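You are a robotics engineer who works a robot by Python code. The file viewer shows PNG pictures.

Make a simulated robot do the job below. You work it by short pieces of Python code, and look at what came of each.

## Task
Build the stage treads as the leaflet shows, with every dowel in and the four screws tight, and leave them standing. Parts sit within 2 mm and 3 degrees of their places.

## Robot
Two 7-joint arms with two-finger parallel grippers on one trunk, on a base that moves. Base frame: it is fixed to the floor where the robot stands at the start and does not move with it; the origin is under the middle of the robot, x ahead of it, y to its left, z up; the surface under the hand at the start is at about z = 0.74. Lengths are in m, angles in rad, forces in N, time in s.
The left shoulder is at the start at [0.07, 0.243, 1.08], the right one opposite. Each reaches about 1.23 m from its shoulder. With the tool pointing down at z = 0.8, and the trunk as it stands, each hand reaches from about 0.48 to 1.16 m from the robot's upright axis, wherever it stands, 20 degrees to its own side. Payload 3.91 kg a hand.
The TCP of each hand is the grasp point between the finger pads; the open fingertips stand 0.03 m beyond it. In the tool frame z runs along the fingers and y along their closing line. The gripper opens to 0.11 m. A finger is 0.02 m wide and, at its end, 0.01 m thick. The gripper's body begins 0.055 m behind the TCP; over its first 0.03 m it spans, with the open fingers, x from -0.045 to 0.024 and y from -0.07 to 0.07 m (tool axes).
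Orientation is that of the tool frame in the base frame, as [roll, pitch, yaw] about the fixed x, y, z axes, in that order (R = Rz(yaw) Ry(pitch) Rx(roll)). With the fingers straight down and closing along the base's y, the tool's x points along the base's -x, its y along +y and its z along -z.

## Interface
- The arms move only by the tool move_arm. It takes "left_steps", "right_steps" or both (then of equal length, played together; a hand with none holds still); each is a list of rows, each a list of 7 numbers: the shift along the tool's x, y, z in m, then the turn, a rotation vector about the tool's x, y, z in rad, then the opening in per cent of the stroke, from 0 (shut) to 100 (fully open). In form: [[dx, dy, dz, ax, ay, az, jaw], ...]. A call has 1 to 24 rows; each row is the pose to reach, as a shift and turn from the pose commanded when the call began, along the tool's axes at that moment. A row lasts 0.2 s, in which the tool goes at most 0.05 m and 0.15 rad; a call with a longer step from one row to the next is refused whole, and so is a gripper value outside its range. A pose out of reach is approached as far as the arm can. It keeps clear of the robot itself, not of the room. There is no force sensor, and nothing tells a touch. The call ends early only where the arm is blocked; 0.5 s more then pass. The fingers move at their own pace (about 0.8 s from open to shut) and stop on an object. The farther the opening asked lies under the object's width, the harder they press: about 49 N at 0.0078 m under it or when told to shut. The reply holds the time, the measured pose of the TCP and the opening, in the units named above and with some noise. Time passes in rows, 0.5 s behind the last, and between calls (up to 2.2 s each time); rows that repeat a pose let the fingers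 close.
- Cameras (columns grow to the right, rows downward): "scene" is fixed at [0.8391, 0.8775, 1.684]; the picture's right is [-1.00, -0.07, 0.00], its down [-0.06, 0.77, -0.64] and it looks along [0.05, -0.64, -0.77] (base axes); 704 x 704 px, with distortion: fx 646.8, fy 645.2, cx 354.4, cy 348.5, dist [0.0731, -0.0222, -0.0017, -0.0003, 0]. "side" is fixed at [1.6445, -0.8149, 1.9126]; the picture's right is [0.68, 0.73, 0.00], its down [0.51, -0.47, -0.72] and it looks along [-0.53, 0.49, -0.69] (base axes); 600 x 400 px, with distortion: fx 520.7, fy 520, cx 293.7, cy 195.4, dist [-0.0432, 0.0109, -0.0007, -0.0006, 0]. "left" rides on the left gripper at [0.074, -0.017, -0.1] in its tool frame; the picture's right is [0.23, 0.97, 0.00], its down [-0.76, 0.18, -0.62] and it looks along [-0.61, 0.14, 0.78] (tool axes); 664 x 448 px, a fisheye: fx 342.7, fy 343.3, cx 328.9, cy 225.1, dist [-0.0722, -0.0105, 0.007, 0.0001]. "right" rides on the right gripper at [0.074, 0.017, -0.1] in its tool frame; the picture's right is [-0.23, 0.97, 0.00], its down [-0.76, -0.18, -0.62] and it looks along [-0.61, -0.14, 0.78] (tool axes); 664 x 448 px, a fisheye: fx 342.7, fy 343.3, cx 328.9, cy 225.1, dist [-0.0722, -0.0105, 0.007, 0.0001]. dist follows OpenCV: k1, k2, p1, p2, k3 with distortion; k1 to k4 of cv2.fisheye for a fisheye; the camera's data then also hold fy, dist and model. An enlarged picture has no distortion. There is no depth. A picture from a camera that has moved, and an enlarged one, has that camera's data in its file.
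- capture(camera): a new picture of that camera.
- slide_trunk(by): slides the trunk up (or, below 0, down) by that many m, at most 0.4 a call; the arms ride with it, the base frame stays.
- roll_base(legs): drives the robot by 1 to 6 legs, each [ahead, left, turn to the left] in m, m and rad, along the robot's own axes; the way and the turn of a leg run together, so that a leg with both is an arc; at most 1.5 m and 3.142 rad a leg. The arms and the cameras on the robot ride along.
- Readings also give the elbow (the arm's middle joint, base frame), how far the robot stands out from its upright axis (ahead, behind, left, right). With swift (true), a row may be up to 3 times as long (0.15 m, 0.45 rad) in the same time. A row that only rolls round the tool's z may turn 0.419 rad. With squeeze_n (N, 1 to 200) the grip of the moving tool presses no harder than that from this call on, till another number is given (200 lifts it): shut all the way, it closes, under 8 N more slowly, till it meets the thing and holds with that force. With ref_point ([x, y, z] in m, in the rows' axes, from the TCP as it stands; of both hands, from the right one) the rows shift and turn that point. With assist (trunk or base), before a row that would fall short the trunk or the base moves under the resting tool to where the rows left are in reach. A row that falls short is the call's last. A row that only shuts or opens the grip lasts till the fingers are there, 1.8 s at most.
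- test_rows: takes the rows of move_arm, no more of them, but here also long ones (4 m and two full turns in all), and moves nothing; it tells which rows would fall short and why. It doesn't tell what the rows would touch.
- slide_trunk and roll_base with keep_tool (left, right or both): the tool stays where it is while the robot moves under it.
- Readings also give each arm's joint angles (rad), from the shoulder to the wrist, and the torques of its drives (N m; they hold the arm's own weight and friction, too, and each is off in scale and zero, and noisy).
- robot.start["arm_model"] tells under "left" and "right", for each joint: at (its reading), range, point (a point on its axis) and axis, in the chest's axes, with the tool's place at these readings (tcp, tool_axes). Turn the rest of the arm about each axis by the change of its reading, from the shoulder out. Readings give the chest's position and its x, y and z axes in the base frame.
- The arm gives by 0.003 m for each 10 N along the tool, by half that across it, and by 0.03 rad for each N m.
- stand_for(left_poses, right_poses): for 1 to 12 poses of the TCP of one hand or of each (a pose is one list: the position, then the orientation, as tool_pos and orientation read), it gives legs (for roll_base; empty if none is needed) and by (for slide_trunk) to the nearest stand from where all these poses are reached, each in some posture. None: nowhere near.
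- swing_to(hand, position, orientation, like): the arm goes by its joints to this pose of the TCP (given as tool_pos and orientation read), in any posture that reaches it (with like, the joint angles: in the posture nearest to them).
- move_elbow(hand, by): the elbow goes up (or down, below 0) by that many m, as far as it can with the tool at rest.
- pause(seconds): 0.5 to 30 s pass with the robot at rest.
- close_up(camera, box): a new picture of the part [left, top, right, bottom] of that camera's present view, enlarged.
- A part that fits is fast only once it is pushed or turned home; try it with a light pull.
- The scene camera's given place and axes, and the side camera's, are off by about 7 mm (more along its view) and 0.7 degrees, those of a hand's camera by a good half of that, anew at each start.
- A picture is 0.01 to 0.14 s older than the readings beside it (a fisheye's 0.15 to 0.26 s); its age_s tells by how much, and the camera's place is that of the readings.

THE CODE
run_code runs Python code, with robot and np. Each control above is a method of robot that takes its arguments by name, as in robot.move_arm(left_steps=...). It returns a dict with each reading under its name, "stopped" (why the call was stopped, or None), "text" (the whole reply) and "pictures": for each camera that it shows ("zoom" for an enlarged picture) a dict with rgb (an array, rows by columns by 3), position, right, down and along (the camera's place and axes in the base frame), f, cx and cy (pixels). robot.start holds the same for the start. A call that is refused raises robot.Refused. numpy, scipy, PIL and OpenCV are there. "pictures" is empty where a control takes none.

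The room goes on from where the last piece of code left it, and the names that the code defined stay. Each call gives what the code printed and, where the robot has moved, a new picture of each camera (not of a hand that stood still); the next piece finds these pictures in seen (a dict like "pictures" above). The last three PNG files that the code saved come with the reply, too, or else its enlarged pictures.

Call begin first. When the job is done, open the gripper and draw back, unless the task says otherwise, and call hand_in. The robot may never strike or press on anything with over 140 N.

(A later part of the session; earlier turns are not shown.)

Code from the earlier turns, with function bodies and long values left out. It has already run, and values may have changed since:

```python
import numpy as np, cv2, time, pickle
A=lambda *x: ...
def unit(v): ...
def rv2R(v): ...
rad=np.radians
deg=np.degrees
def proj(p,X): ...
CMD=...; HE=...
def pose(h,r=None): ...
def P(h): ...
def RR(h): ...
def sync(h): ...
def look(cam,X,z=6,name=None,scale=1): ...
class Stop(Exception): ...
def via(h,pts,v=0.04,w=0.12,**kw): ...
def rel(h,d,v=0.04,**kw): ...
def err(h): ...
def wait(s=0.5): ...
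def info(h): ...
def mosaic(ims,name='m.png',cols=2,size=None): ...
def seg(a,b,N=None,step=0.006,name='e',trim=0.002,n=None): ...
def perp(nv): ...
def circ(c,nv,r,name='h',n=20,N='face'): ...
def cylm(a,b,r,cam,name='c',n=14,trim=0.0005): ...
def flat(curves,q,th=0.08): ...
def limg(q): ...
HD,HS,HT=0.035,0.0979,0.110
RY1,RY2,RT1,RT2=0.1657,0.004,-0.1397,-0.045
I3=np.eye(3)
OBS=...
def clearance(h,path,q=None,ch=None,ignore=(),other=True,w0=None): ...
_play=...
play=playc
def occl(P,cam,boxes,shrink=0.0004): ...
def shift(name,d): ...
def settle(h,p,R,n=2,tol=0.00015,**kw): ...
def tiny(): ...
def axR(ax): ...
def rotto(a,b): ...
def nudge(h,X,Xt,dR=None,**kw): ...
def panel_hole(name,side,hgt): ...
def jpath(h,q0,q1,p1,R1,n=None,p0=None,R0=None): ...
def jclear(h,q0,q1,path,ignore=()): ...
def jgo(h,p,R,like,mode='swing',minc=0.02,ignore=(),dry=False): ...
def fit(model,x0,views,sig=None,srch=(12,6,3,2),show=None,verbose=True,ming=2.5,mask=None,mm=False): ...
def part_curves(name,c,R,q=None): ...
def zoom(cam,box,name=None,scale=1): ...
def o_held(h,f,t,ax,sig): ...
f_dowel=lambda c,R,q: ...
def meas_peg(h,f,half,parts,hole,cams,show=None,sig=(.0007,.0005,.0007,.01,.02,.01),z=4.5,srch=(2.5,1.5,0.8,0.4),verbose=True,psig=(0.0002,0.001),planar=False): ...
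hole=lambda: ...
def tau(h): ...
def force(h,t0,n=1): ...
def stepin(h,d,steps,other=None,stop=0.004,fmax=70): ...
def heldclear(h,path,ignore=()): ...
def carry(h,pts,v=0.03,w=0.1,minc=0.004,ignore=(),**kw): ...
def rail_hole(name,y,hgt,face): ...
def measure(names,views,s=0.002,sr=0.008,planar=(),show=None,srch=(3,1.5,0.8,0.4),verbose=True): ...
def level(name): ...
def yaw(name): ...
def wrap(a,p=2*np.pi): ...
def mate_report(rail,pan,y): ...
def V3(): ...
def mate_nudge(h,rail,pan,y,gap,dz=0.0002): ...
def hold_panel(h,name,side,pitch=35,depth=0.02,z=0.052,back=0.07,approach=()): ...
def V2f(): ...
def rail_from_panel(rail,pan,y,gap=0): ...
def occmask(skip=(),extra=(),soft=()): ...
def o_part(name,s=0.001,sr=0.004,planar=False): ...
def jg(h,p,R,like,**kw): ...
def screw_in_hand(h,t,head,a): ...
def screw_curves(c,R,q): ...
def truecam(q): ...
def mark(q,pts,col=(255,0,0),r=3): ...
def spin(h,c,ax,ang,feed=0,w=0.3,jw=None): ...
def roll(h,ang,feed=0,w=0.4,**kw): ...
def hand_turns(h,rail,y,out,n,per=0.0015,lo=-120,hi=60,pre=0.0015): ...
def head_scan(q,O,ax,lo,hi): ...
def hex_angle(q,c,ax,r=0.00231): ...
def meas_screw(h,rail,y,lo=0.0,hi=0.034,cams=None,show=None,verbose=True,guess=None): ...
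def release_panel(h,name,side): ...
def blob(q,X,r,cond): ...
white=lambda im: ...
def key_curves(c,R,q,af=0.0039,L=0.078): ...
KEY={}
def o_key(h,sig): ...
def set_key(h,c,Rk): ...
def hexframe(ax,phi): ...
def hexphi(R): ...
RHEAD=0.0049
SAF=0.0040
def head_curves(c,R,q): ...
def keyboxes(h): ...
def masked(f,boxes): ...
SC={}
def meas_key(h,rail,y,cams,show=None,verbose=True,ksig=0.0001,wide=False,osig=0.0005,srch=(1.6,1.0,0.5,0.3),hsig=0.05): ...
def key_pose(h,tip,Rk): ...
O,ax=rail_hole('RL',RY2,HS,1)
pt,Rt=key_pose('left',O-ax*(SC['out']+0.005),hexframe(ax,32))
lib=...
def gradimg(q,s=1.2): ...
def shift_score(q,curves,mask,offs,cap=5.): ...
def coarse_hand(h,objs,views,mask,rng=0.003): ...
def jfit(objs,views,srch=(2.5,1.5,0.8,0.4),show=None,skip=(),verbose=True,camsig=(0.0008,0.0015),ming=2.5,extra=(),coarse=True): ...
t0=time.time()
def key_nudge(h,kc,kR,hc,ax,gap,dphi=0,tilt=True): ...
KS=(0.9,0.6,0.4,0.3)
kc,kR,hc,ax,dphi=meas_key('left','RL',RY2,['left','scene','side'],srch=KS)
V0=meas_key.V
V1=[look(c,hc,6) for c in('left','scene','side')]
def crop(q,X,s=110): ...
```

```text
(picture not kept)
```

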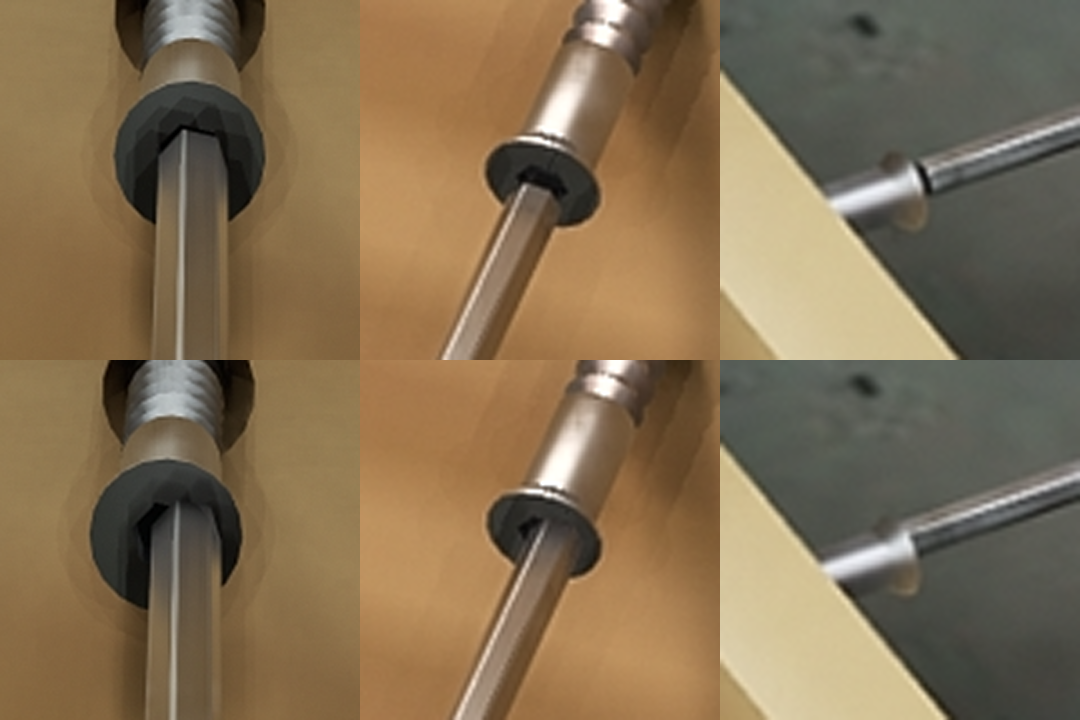

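```python
tiny()
lib=r'''
def crop(q,X,s=110,o=360):
    a=proj(q,X).astype(int); H,W=q['rgb'].shape[:2]; x=np.clip(a[0]-s,0,W-2*s); y=np.clip(a[1]-s,0,H-2*s); return cv2.resize(q['rgb'][y:y+2*s,x:x+2*s],(o,o),interpolation=cv2.INTER_CUBIC)
def key_nudge(h,kc,kR,hc,ax,gap,dphi=0,tilt=True):
    dR=rv2R(-ax*rad(dphi))@(rotto(kR[:,2],ax) if tilt else I3); nudge(h,kc,hc-ax*gap,dR,v=0.005)
KS=(0.9,0.6,0.4,0.3)
def key_cmd(h):
    p,R,_=CMD[h]; return p+R@KEY[h][0],R@KEY[h][1][:,2]
def key_path(h,items):
    """items: (offset W, roll) about the key's own axis from the commanded pose"""
    p,R,_=CMD[h]; c,a=key_cmd(h); return [(c+A(d)+rv2R(a*r)@(p-c),rv2R(a*r)@R,None) for d,r in items]
def key_search(h,ax,c0=(0,0,0),push=0.0,r0=0.0003,r1=0.0012,n=20,turns=3,dith=0.06,end=0.0):
    e1,e2=perp(ax); it=[]
    for i in range(n):
        t=i/(n-1); r=r0+(r1-r0)*t; a=2*np.pi*turns*t; it.append((A(c0)+ax*push+r*(np.cos(a)*e1+np.sin(a)*e2),dith*(1 if i%2 else -1)))
    it.append((A(c0)+ax*(push+end),0)); return _play({h:key_path(h,it)},check=False)
'''
open('lib2.py','a').write(lib); exec(lib)
shift('RL',ax*0.0012); kc,kR,hc,ax,dphi=meas_key('left','RL',RY2,['left','scene','side'],srch=KS)
d=hc-kc; d-=ax*(d@ax); print(d*1000)
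key_search('left',ax,d,push=-0.0005,end=0.001)
kc,kR,hc,ax,dphi=meas_key('left','RL',RY2,['left','scene','side'],srch=KS); info('left')
mosaic([crop(q,hc,s) for q,s in zip(meas_key.V,(90,50,40))],'a.png',cols=3)
```

```text
tip-head [-1.19  1.23  0.91] out 29.52 phi 32.1 dphi -0.2 tilt [ 0. -0.  4.] [(118, 127), (178, 182), (100, 127)] key [  2.3   2.7 123.7]
[ 1.1934 -0.001  -0.9105]
tip-head [-0.06 -4.   -0.39] out 30.11 phi 32.1 dphi -0.6 tilt [-3.  0.  3.] [(82, 90), (168, 177), (68, 118)] key [  2.3   2.7 123.7]
left p [0.7428 0.4527 0.836 ] z [ 0.028 -1.    -0.001] x [-0.051 -0.003  0.999] w 75.5 err [-1.1 -0.3  0. ] [-4.  4. -2.] q [ 0.47  1.   -0.76  1.58 -0.43  1.15 -1.83] elb [0.27 0.8  0.95]
at 612 s; pictures: scene, left, side, t.png, a.png
```

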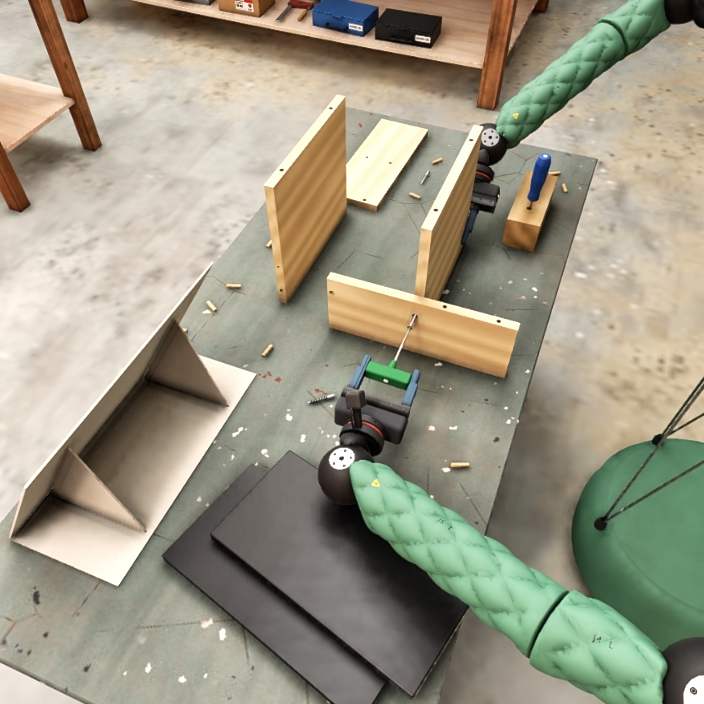

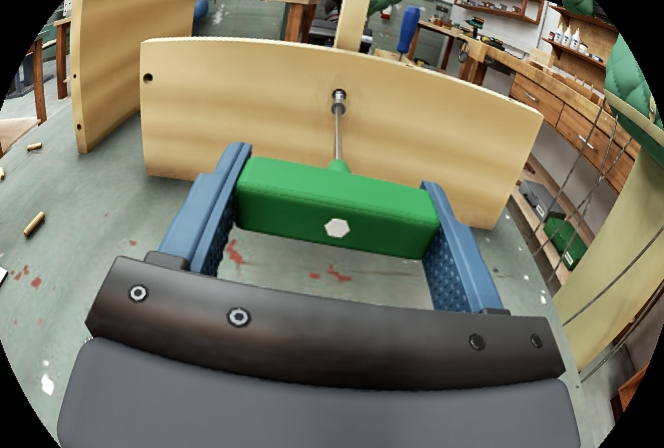

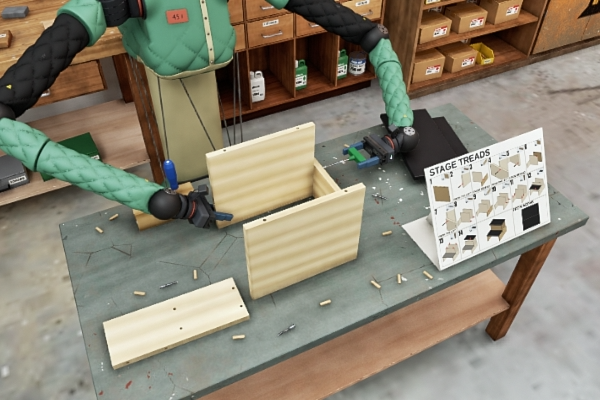

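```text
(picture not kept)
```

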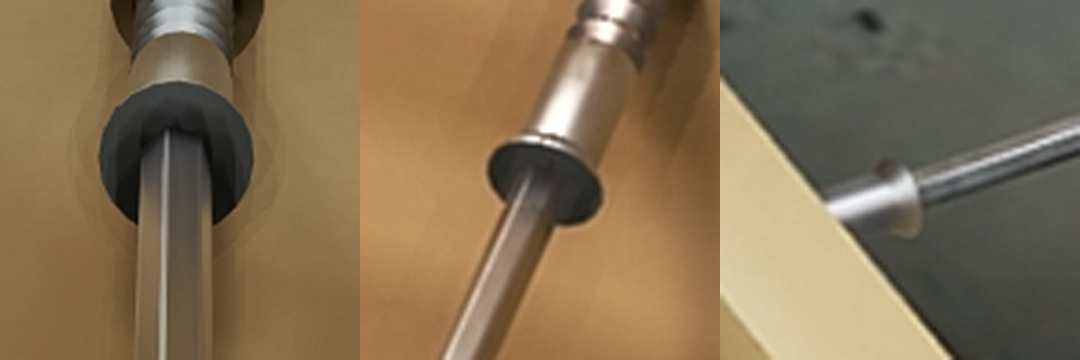

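```python
tiny()
lib=r'''
def key_turn(h,ax,ang,feed,check=True,safe=False):
    n=int(np.ceil(abs(ang)/0.138)); path=key_path(h,[(A(ax)*feed*i/n,ang*i/n) for i in range(1,n+1)])
    return play({h:path},safe=safe,check=check)
'''
open('lib2.py','a').write(lib); exec(lib)
rel('left',ax*0.002,safe=False); t0=tau('left'); key_turn('left',ax,rad(50),0.0005); print((tau('left')-t0).round(2)); info('left'); info('right')
rel('left',-ax*0.012,v=0.006,safe=False); key_turn('left',ax,rad(-50),0); info('left')
SC.update(out=0.0289,phi=(32+50)%60); shift('RL',-ax*0.0005)
kc,kR,hc,ax,dphi=meas_key('left','RL',RY2,['left','scene','side'],srch=KS,hsig=0.15,ksig=0.0003)
print(hex_angle(truecam(meas_key.V[0]),hc,ax))
mosaic([crop(q,hc,s) for q,s in zip(meas_key.V,(90,50,40))],'a.png',cols=3)
```

```text
[-0.36 -1.42 -2.41  2.33 -0.11 -0.02  0.04]
left p [0.7443 0.4513 0.8364] z [ 0.021 -1.     0.02 ] x [-0.792 -0.004  0.61 ] w 75.5 err [-0.9  0.8  0.2] [-4. 12. -3.] q [ 0.37  0.91 -0.56  1.56 -0.56  1.22 -2.6 ] elb [0.26 0.78 0.91]
right p [ 0.7426 -0.0199  0.7921] z [-0.     0.818 -0.575] x [0.    0.575 0.818] w 17.9 err [ 0.3 -1.8  0.4] [ 1. -3. -2.] q [ 1.3   0.9  -1.82  1.78 -0.79  0.57 -1.37] elb [ 0.44 -0.52  1.11]
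left p [0.7438 0.4618 0.8356] z [ 0.027 -1.    -0.003] x [-0.053 -0.004  0.999] w 75.5 err [-0.1 -0.7 -0.4] [-3.  2. -3.] q [ 0.47  1.   -0.75  1.56 -0.43  1.17 -1.83] elb [0.27 0.8  0.95]
tip-head [ 0.96  6.31 -1.67] out 29.03 phi 17.7 dphi 13.9 tilt [-0.  0.  2.] [(124, 137), (169, 185), (115, 131)] key [  2.4   2.6 123.7]
(np.float32(15.798735), np.float64(14.0), np.float64(9.999999999999999e-05), np.float64(-0.00010000000000000005))
at 617 s; pictures: scene, left, side, t.png, a.png
```

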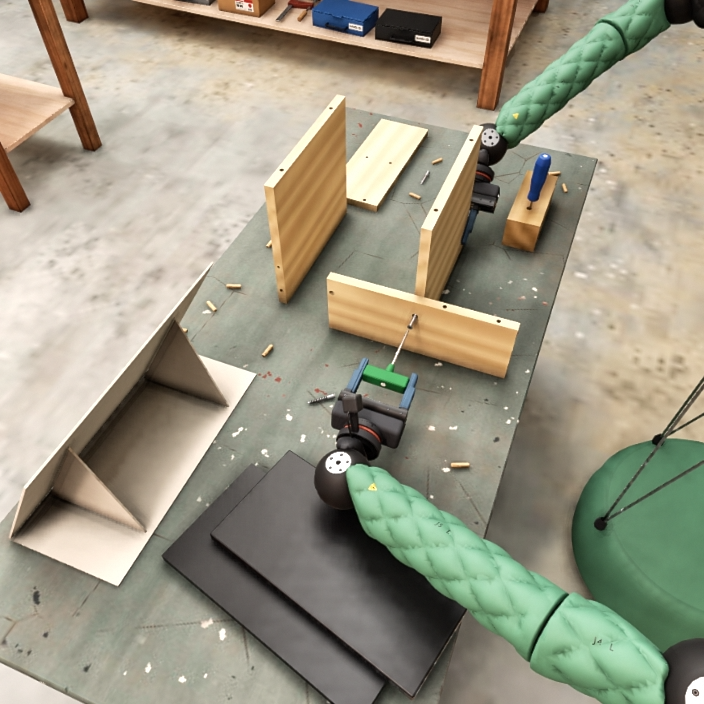

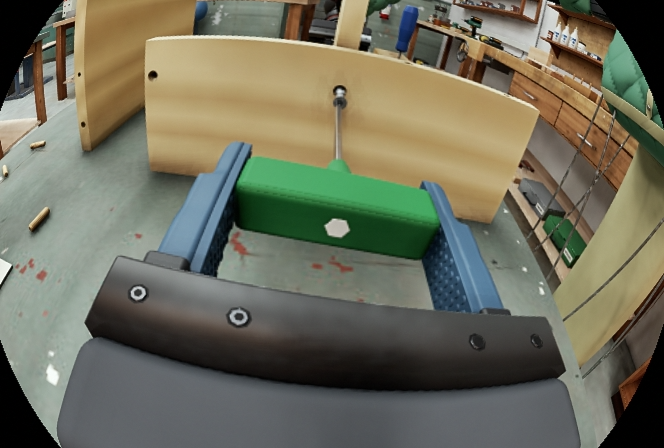

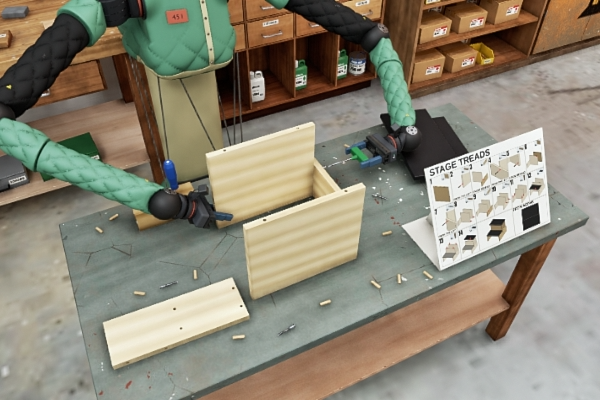

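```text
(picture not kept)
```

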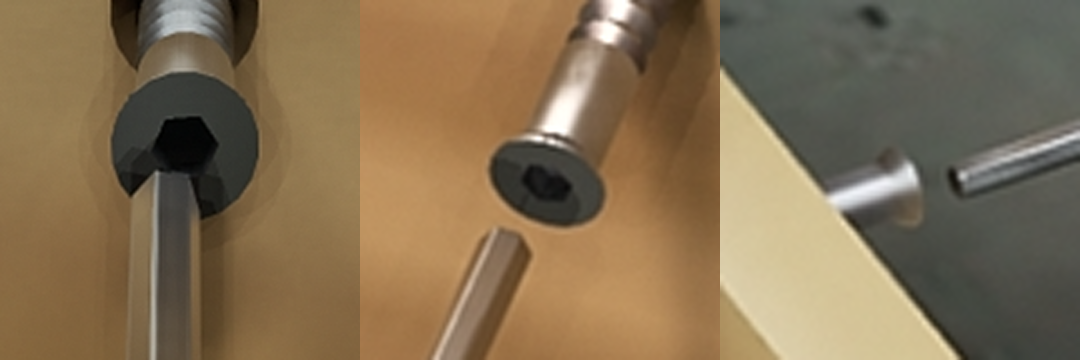

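```python
tiny()
lib=r'''
def key_angle(h):
    R=RR(h)@KEY[h][1]; return hexphi(R)-30
def survey_key(h,rail,y,cams,verbose=False,**kw):
    """measure with the key clear of the socket; hex phase by scan"""
    kc,kR,hc,ax,dphi=meas_key(h,rail,y,cams,srch=KS,hsig=0.02,verbose=False,**kw)
    hx=hex_angle(truecam(meas_key.V[0]),hc,ax); SC['phi']=hx[1]; dphi=wrap(hexphi(kR)-hx[1],60)
    if verbose: print('  tip-head',((kc-hc)*1000).round(2),'out %.2f phi %.0f(%.0f) dphi %.0f'%(SC['out']*1000,hx[1],hx[0],dphi),fit.inl)
    return kc,kR,hc,ax,dphi
def engage(h,rail,y,cams,lo,verbose=False,tries=3):
    for k in range(tries):
        kc,kR,hc,ax,dphi=survey_key(h,rail,y,cams,verbose); out0=SC['out']; phi0=SC['phi']; th=hexphi(kR)-30
        if th-dphi<lo-3: dphi-=60
        elif th-dphi>lo+57: dphi+=60
        if abs(dphi)>12:
            key_turn(h,ax,-rad(dphi),0); kc,kR,hc,ax,dphi=survey_key(h,rail,y,cams,verbose)
        c,a=key_cmd(h); key_nudge(h,kc,kR,hc,ax,0.0005,dphi)
        key_search(h,ax,push=0.0025,r0=0.0002,r1=0.0012+0.0004*k,end=0.0025)
        sv=dict(SC); kc,kR,hc,ax,dphi=meas_key(h,rail,y,cams,srch=KS,verbose=False,osig=0.0002,hsig=0.005); SC.update(sv); dep=(kc-hc)@ax
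        if verbose or dep<0.002: print('  engage',k,((kc-hc)*1000).round(2),fit.inl)
        if dep>0.002: return ax,dep,hexphi(kR)-30,out0
        rel(h,-ax*0.010,v=0.006,safe=False)
    raise Stop('not engaged')
def stroke(h,rail,y,cams,lo=-122,hi=65,verbose=False,maxang=None):
    ax,dep,th,out0=engage(h,rail,y,cams,lo,verbose); ang=hi-th if maxang is None else min(hi-th,maxang); adv=0.003*(ang-7)/360
    t0=tau(h); rel(h,ax*0.001,safe=False); key_turn(h,ax,rad(ang),adv); tq=(tau(h)-t0)[6]; e=err(h)[1]@ax; th1=key_angle(h)
    key_turn(h,ax,rad(-5)+e/1000*0,0,check=False); rel(h,-ax*0.0115,v=0.006,safe=False); key_turn(h,ax,rad(lo-(th+ang-5)),0)
    SC['out']=out0-adv; SC['phi']=(th+ang-7+30)%60
    print('out %.2f dep %.1f from %.0f by %.0f tq %.2f wind %.0f'%(out0*1000,dep*1000,th,ang,tq,e))
'''
open('lib2.py','a').write(lib); exec(lib)
path=key_path('left',[((0,0,0),rad(a)) for a in list(range(-10,-125,-10))+list(range(-120,70,10))]); print({k:v for k,v in clearance('left',path)[0].items() if v[0]<0.03})
SC['phi']=15; key_turn('left',ax,rad(-106),0,safe=True); t0=time.time()
for i in range(2): stroke('left','RL',RY2,['left','scene','side'],verbose=True)
kc,kR,hc,ax,dphi=survey_key('left','RL',RY2,['left','scene','side'],True,show='a.png'); print(time.time()-t0); info('left')
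```

```text
{('hand', 'table'): (0.0257, 11), ('arm', 'T1'): (0.0113, 30), ('hand', 'T1'): (0.0105, 30)}
  tip-head [ 0.43  6.28 -0.3 ] out 29.02 phi 14(14) dphi -29 [(117, 127), (140, 191), (102, 131)]
  tip-head [ 0.75  6.16 -0.05] out 29.29 phi 14(13) dphi 0 [(98, 115), (151, 153), (100, 114)]
  engage 0 [ 0.06 -2.76 -0.06] [(85, 105), (147, 148), (100, 106)]
out 29.02 dep 2.8 from -76 by 141 tq -0.01 wind -12
  tip-head [-0.05  7.86 -0.1 ] out 28.04 phi 28(15) dphi 0 [(109, 117), (178, 192), (86, 107)]
  engage 0 [ 0.16 -2.42  0.  ] [(90, 99), (159, 176), (103, 128)]
out 28.04 dep 2.4 from -122 by 187 tq -0.46 wind -6
  tip-head [-0.69  1.22  1.08] out 26.52 phi 30(14) dphi -2 [(110, 114), (170, 184), (79, 114)]
116.5371265411377
left p [0.7423 0.4572 0.8389] z [-0.023 -0.999 -0.023] x [ 0.863 -0.008 -0.506] w 75.5 err [-0.7 -0.7 -0.3] [ 1.  1. -5.] q [ 0.8   1.09 -1.23  1.56 -0.2   1.14  0.14] elb [0.31 0.82 1.03]
at 657 s; pictures: scene, left, side, t.png, a.png
```

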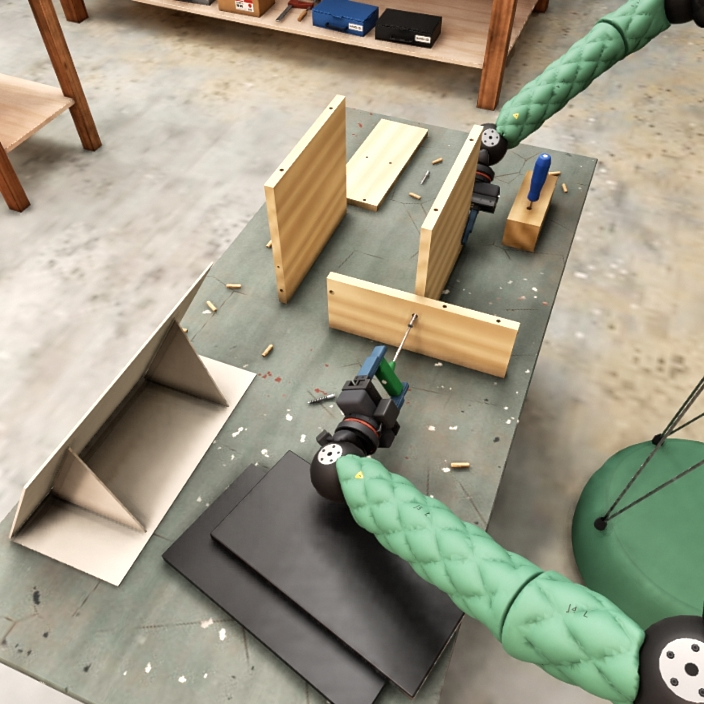

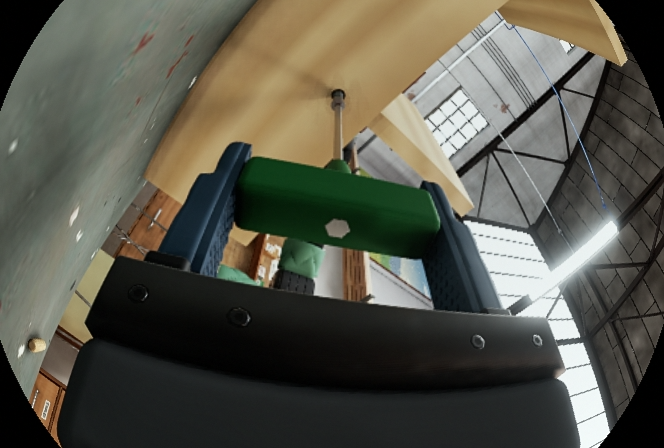

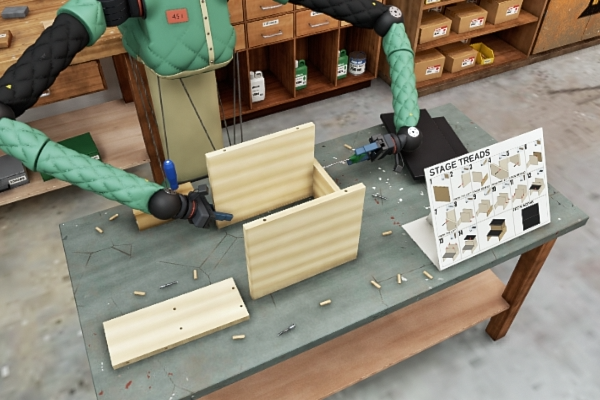

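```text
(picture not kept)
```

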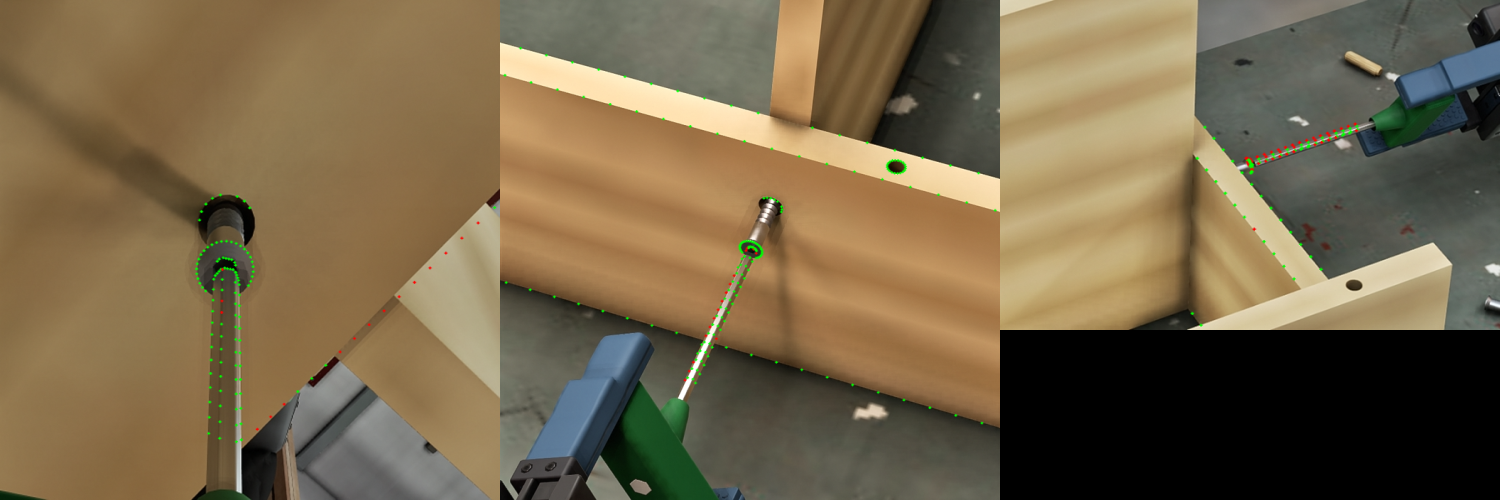

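```python
tiny()
lib=r'''
BAR=[0.1175,0.024,0.021,0.003]   # centre behind tip, height, thickness, rounding
def bar_curves(c,R,q,b=None):
    zc,hh,tt,r=b if b is not None else BAR; cam=q['position']; m=c-R[:,2]*zc; cv=[]; d=(cam-m)@R
    for sx in(-1,1):
        for sz in(-1,1):
            e=m+R[:,0]*sx*(tt/2-r)+R[:,2]*sz*(hh/2-r); two=cylm(e-R[:,1]*0.033,e+R[:,1]*0.033,r,cam,name='b',n=14)
            for s in two:
                o=(s['P'][7]-e)@R; s['mask']=np.full(14,(o[0]*sx>=0) and (o[2]*sz>=0)); cv.append(s)
    return cv
def key_full(c,R,q,b=None):
    cv=key_curves(c,R,q); bx=[(c-R[:,2]*0.118,R,(0.023,0.08,0.027)),(c-R[:,2]*0.095,R,(0.016,0.016,0.024))]
    for e in cv: e['mask']=~occl(e['P'],q['position'],bx,0)
    bc=bar_curves(c,R,q,b)
    if q['cam'] in HE:
        for e in bc: e['mask']=e['mask']&False
    return cv+bc
'''
open('lib2.py','a').write(lib); exec(lib)
rel('left',-ax*0.006,safe=False); res_=[]
for ang in(60,60):
    key_turn('left',ax,rad(ang),0); wait()
    kc,kR,hc,ax,dphi=meas_key('left','RL',RY2,['left','scene','side'],wide=True,srch=KS); VV=[look('scene',kc-ax*0.09,6),look('side',kc-ax*0.09,6)]; res_.append((kc,kR,VV))
VV=[q for r in res_ for q in r[2]]
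for r in res_:
    for q in r[2]: q['k']=r[:2]
b=fit(lambda x,q:bar_curves(*q['k'],q,x),BAR,VV,sig=[.002,.002,.002,.0005],srch=(6,4,2),show='a.png'); print(b); BAR=list(b)
```

```text
tip-head [ 0.71 11.4  -1.07] out 26.39 phi 30.2 dphi -2.8 tilt [-1.  0.  6.] [(127, 140), (166, 188), (107, 122), (240, 252)] key [  2.4   2.5 123.7]
tip-head [-1.09 11.88 -0.15] out 26.28 phi 30.2 dphi -2.8 tilt [ 0. -0.  5.] [(142, 148), (170, 192), (111, 119), (381, 394)] key [  2.4   2.5 123.7]
fit inliers [(9, 17), (25, 25), (20, 27), (15, 25)] sd [0.09 0.46 0.4  0.48]
[0.1167 0.0234 0.0211 0.003 ]
at 662 s; pictures: scene, left, side, t.png, a.png
```

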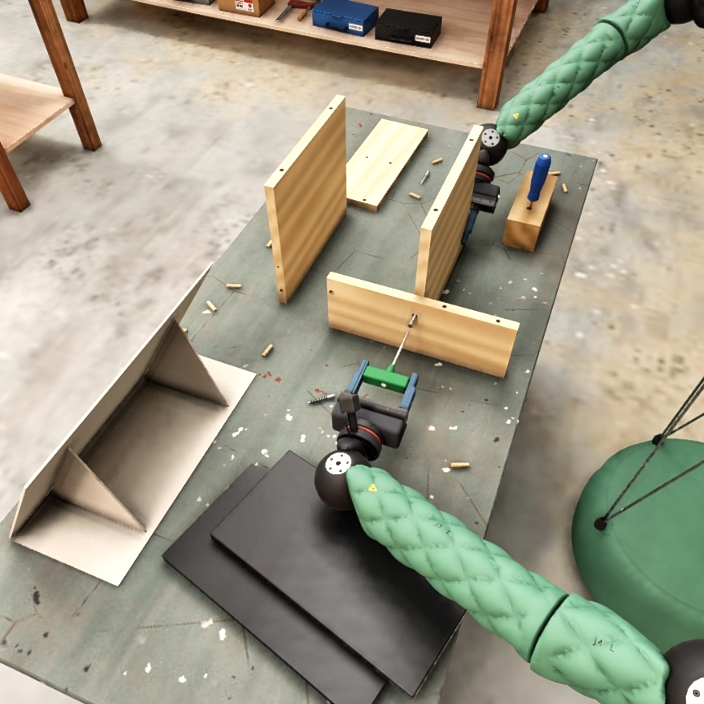

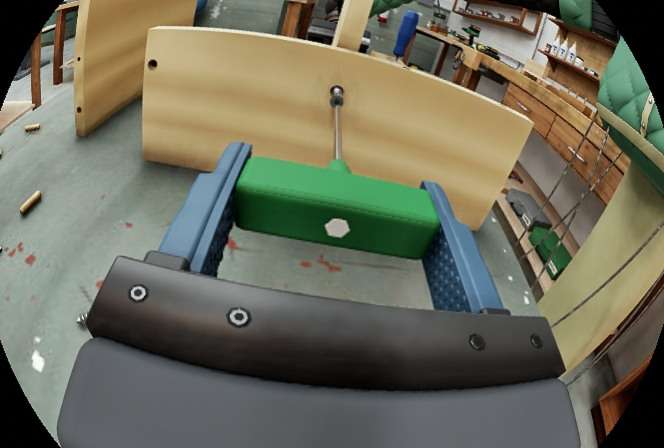

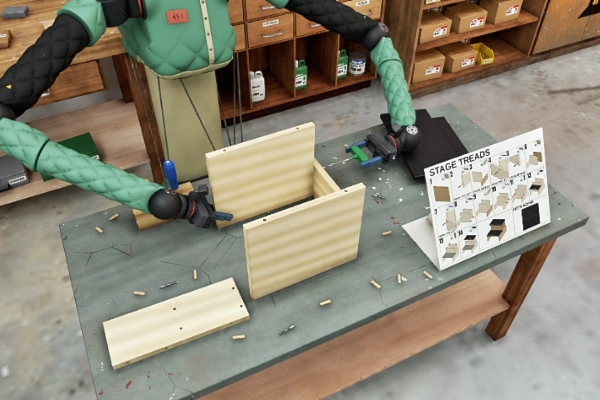

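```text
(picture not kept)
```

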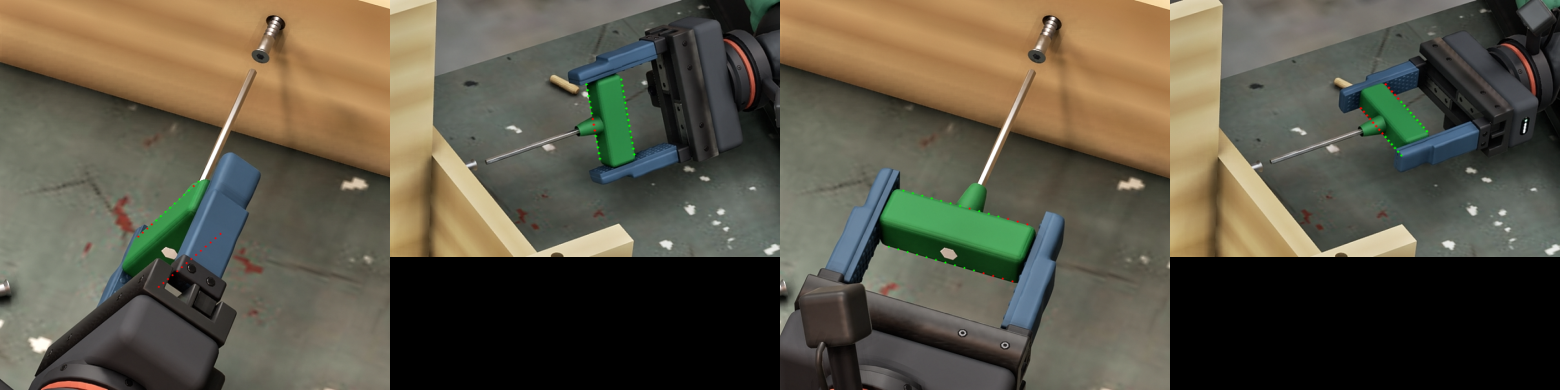

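```python
tiny()
lib='BAR=%r\n'%[float(v) for v in BAR]+r'''
def meas_key(h,rail,y,cams,show=None,verbose=True,ksig=0.0001,wide=False,osig=0.0005,srch=(0.9,0.6,0.4,0.3),hsig=0.05):
    O,ax=rail_hole(rail,y,HS,1); hd=O-ax*SC['out']; kb=keyboxes(h); V=[look(c,hd if c in HE else hd-ax*0.04,(4.5 if c==h else 6)) for c in cams]
    if wide: V.append(look(h,O,2.2))
    Rh=hexframe(ax,SC['phi']); oh=dict(f=masked(head_curves,kb),c=hd,R=Rh,B=Rh,sig=[.00025,.00025,osig,.005,.005,hsig])
    op=o_part(rail,0.0005,0.001,planar=True); op['f']=masked(op['f'],kb+[(O-ax*SC['out']/2,Rh,(0.009,0.009,max(SC['out'],1e-4)))])
    ok=o_key(h,[ksig,ksig,ksig,ksig*10,ksig*10,0.01]); ok['f']=key_full
    (kc,kR),(hc,hR),(c,Rp)=jfit([ok,oh,op],V,srch=srch,show=show,verbose=False); OBS[rail]=(c,Rp,OBS[rail][2]); O,ax=rail_hole(rail,y,HS,1)
    set_key(h,kc,kR); SC['out']=-(hc-O)@ax; SC['phi']=hexphi(hR)%60; d=kc-hc; meas_key.V=V
    dphi=wrap(hexphi(kR)-hexphi(hR),60)
    if verbose: print('tip-head',(d*1000).round(2),'out %.2f phi %.1f dphi %.1f'%(SC['out']*1000,SC['phi'],dphi),'tilt',(np.cross(ax,kR[:,2])*1000).round(0),fit.inl,'key',(KEY[h][0]*1000).round(1))
    return kc,kR,hc,ax,dphi
'''
open('lib2.py','a').write(lib); exec(lib)
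key_turn('left',ax,rad(-118),0.005); t0=time.time(); CL=['left','scene','side']
for i in range(8): stroke('left','RL',RY2,CL)
kc,kR,hc,ax,dphi=survey_key('left','RL',RY2,CL,True,show='a.png'); print(time.time()-t0,KEY['left'][0]); info('left')
```

```text
out 26.48 dep 2.2 from -122 by 187 tq -0.11 wind -14
  engage 0 [ 0.38 -1.89 -0.18] [(85, 106), (180, 187), (103, 145)]
out 24.84 dep 3.1 from -116 by 181 tq -0.10 wind -15
out 23.50 dep 2.5 from -116 by 181 tq -0.32 wind -14
out 22.00 dep 2.2 from -124 by 189 tq -0.17 wind -19
out 20.38 dep 2.1 from -123 by 188 tq -0.83 wind -17
out 19.03 dep 2.4 from -120 by 185 tq -0.60 wind -17
out 17.58 dep 2.6 from -124 by 189 tq -0.48 wind -24
  engage 0 [-0.96 -1.89  0.2 ] [(76, 90), (141, 180), (84, 114)]
out 15.80 dep 2.5 from -126 by 191 tq -0.74 wind -24
  tip-head [-1.3   5.19 -0.92] out 14.69 phi 26(15) dphi 2 [(114, 121), (187, 201), (101, 130)]
578.0310034751892 [0.0023 0.0022 0.1236]
left p [0.7374 0.4424 0.8387] z [-0.012 -1.    -0.023] x [ 0.859  0.002 -0.512] w 75.5 err [-2.7 -0.5 -1.6] [-1. -2.  3.] q [ 0.78  1.09 -1.2   1.59 -0.21  1.1   0.16] elb [0.31 0.82 1.03]
at 826 s; pictures: scene, left, side, t.png, a.png
```

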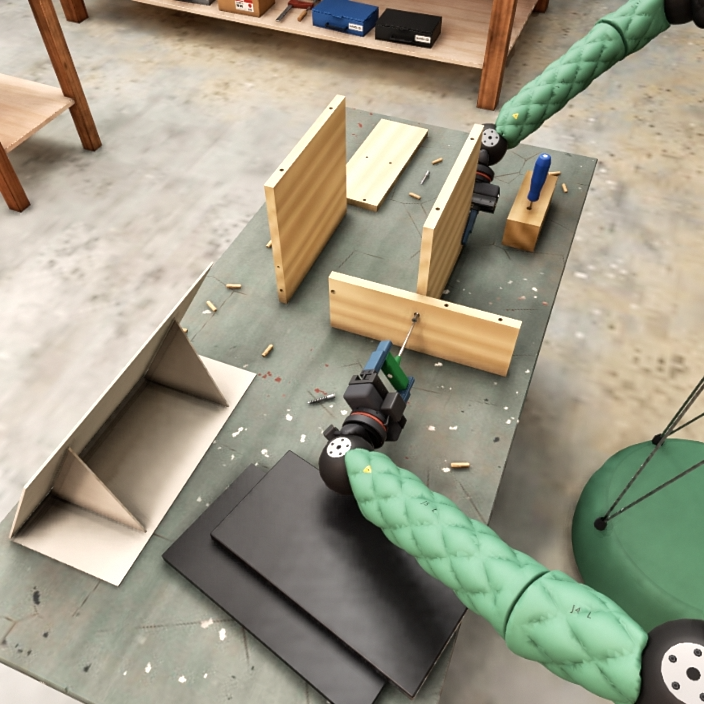

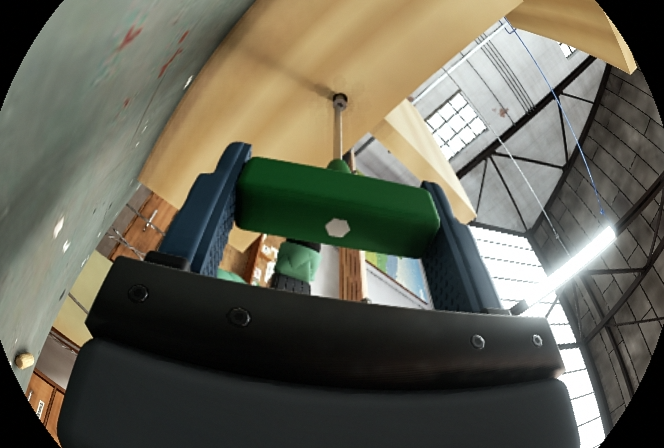

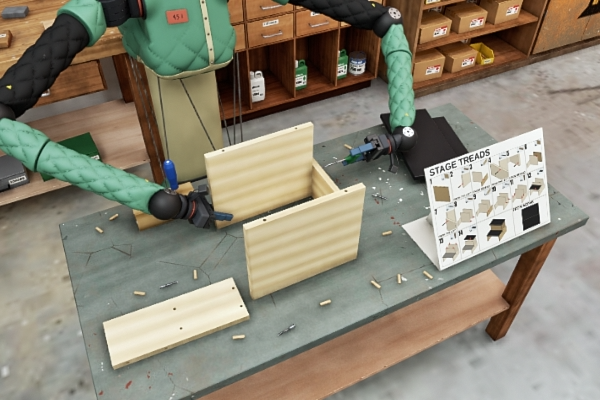

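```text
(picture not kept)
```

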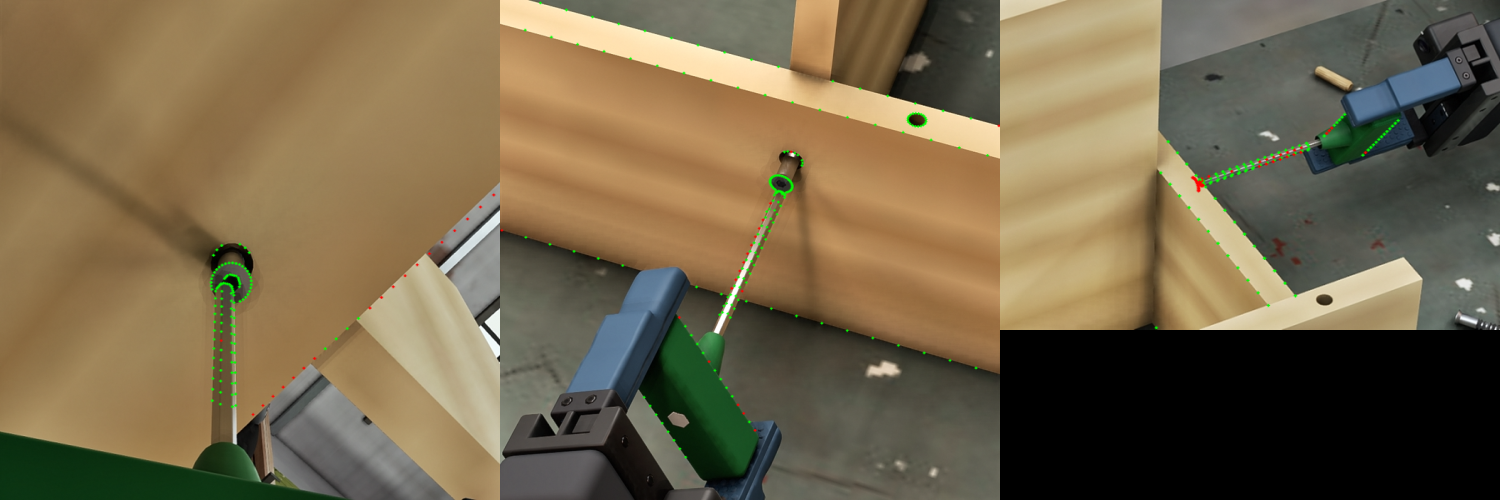

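```python
tiny()
for i in range(7): stroke('left','RL',RY2,CL)
kc,kR,hc,ax,dphi=survey_key('left','RL',RY2,CL,True,show='a.png'); print(KEY['left'][0]); info('left'); info('right')
```

```text
out 14.66 dep 2.3 from -124 by 189 tq -0.90 wind -27
out 13.12 dep 2.6 from -120 by 185 tq -0.84 wind -29
out 12.04 dep 2.7 from -124 by 189 tq -1.08 wind -28
out 10.32 dep 2.6 from -122 by 187 tq -0.95 wind -23
out 8.72 dep 2.3 from -120 by 185 tq -0.97 wind -29
out 7.33 dep 2.5 from -58 by 123 tq -0.78 wind -33
out 6.09 dep 2.5 from -114 by 179 tq -0.97 wind -31
  tip-head [1.34 6.38 0.85] out 4.50 phi 32(14) dphi -4 [(118, 126), (172, 205), (98, 105)]
[0.0021 0.0018 0.1235]
left p [0.7438 0.4301 0.8392] z [-0.011 -1.    -0.02 ] x [ 0.864  0.    -0.504] w 75.4 err [-1.3  0.8 -1.6] [ 1. -6.  3.] q [ 0.76  1.07 -1.17  1.59 -0.24  1.09  0.18] elb [0.31 0.82 1.02]
right p [ 0.7442 -0.0191  0.7915] z [ 0.002  0.817 -0.576] x [0.002 0.576 0.817] w 17.7 err [ 2.  -1.  -0.2] [-0. -3. -5.] q [ 1.3   0.9  -1.82  1.78 -0.79  0.56 -1.37] elb [ 0.44 -0.53  1.11]
at 957 s; pictures: scene, left, side, t.png, a.png
```

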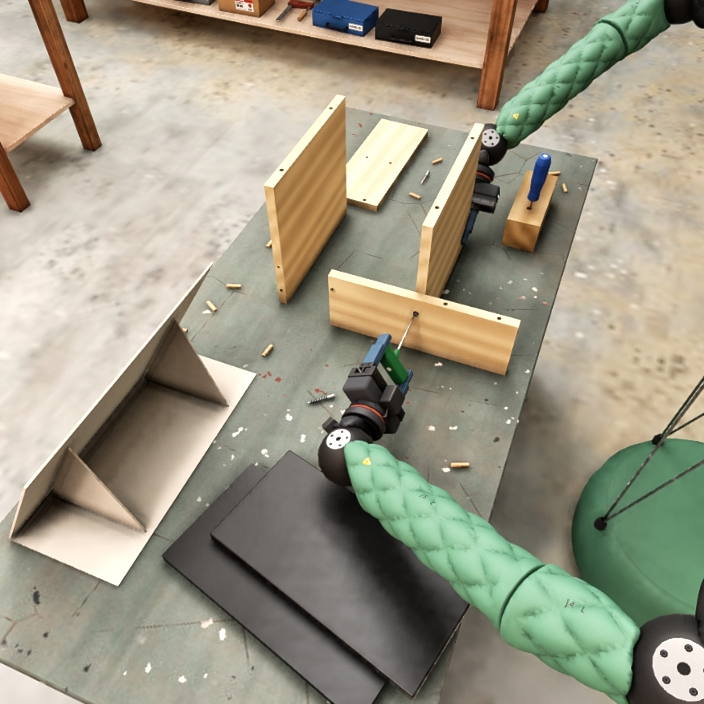

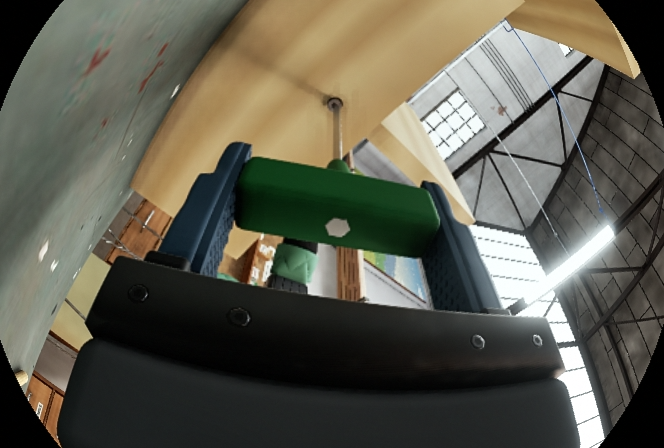

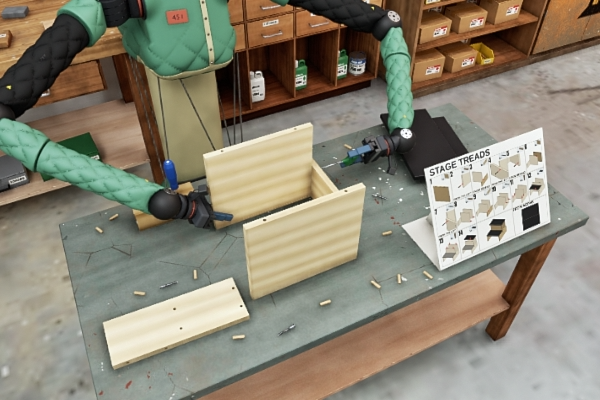

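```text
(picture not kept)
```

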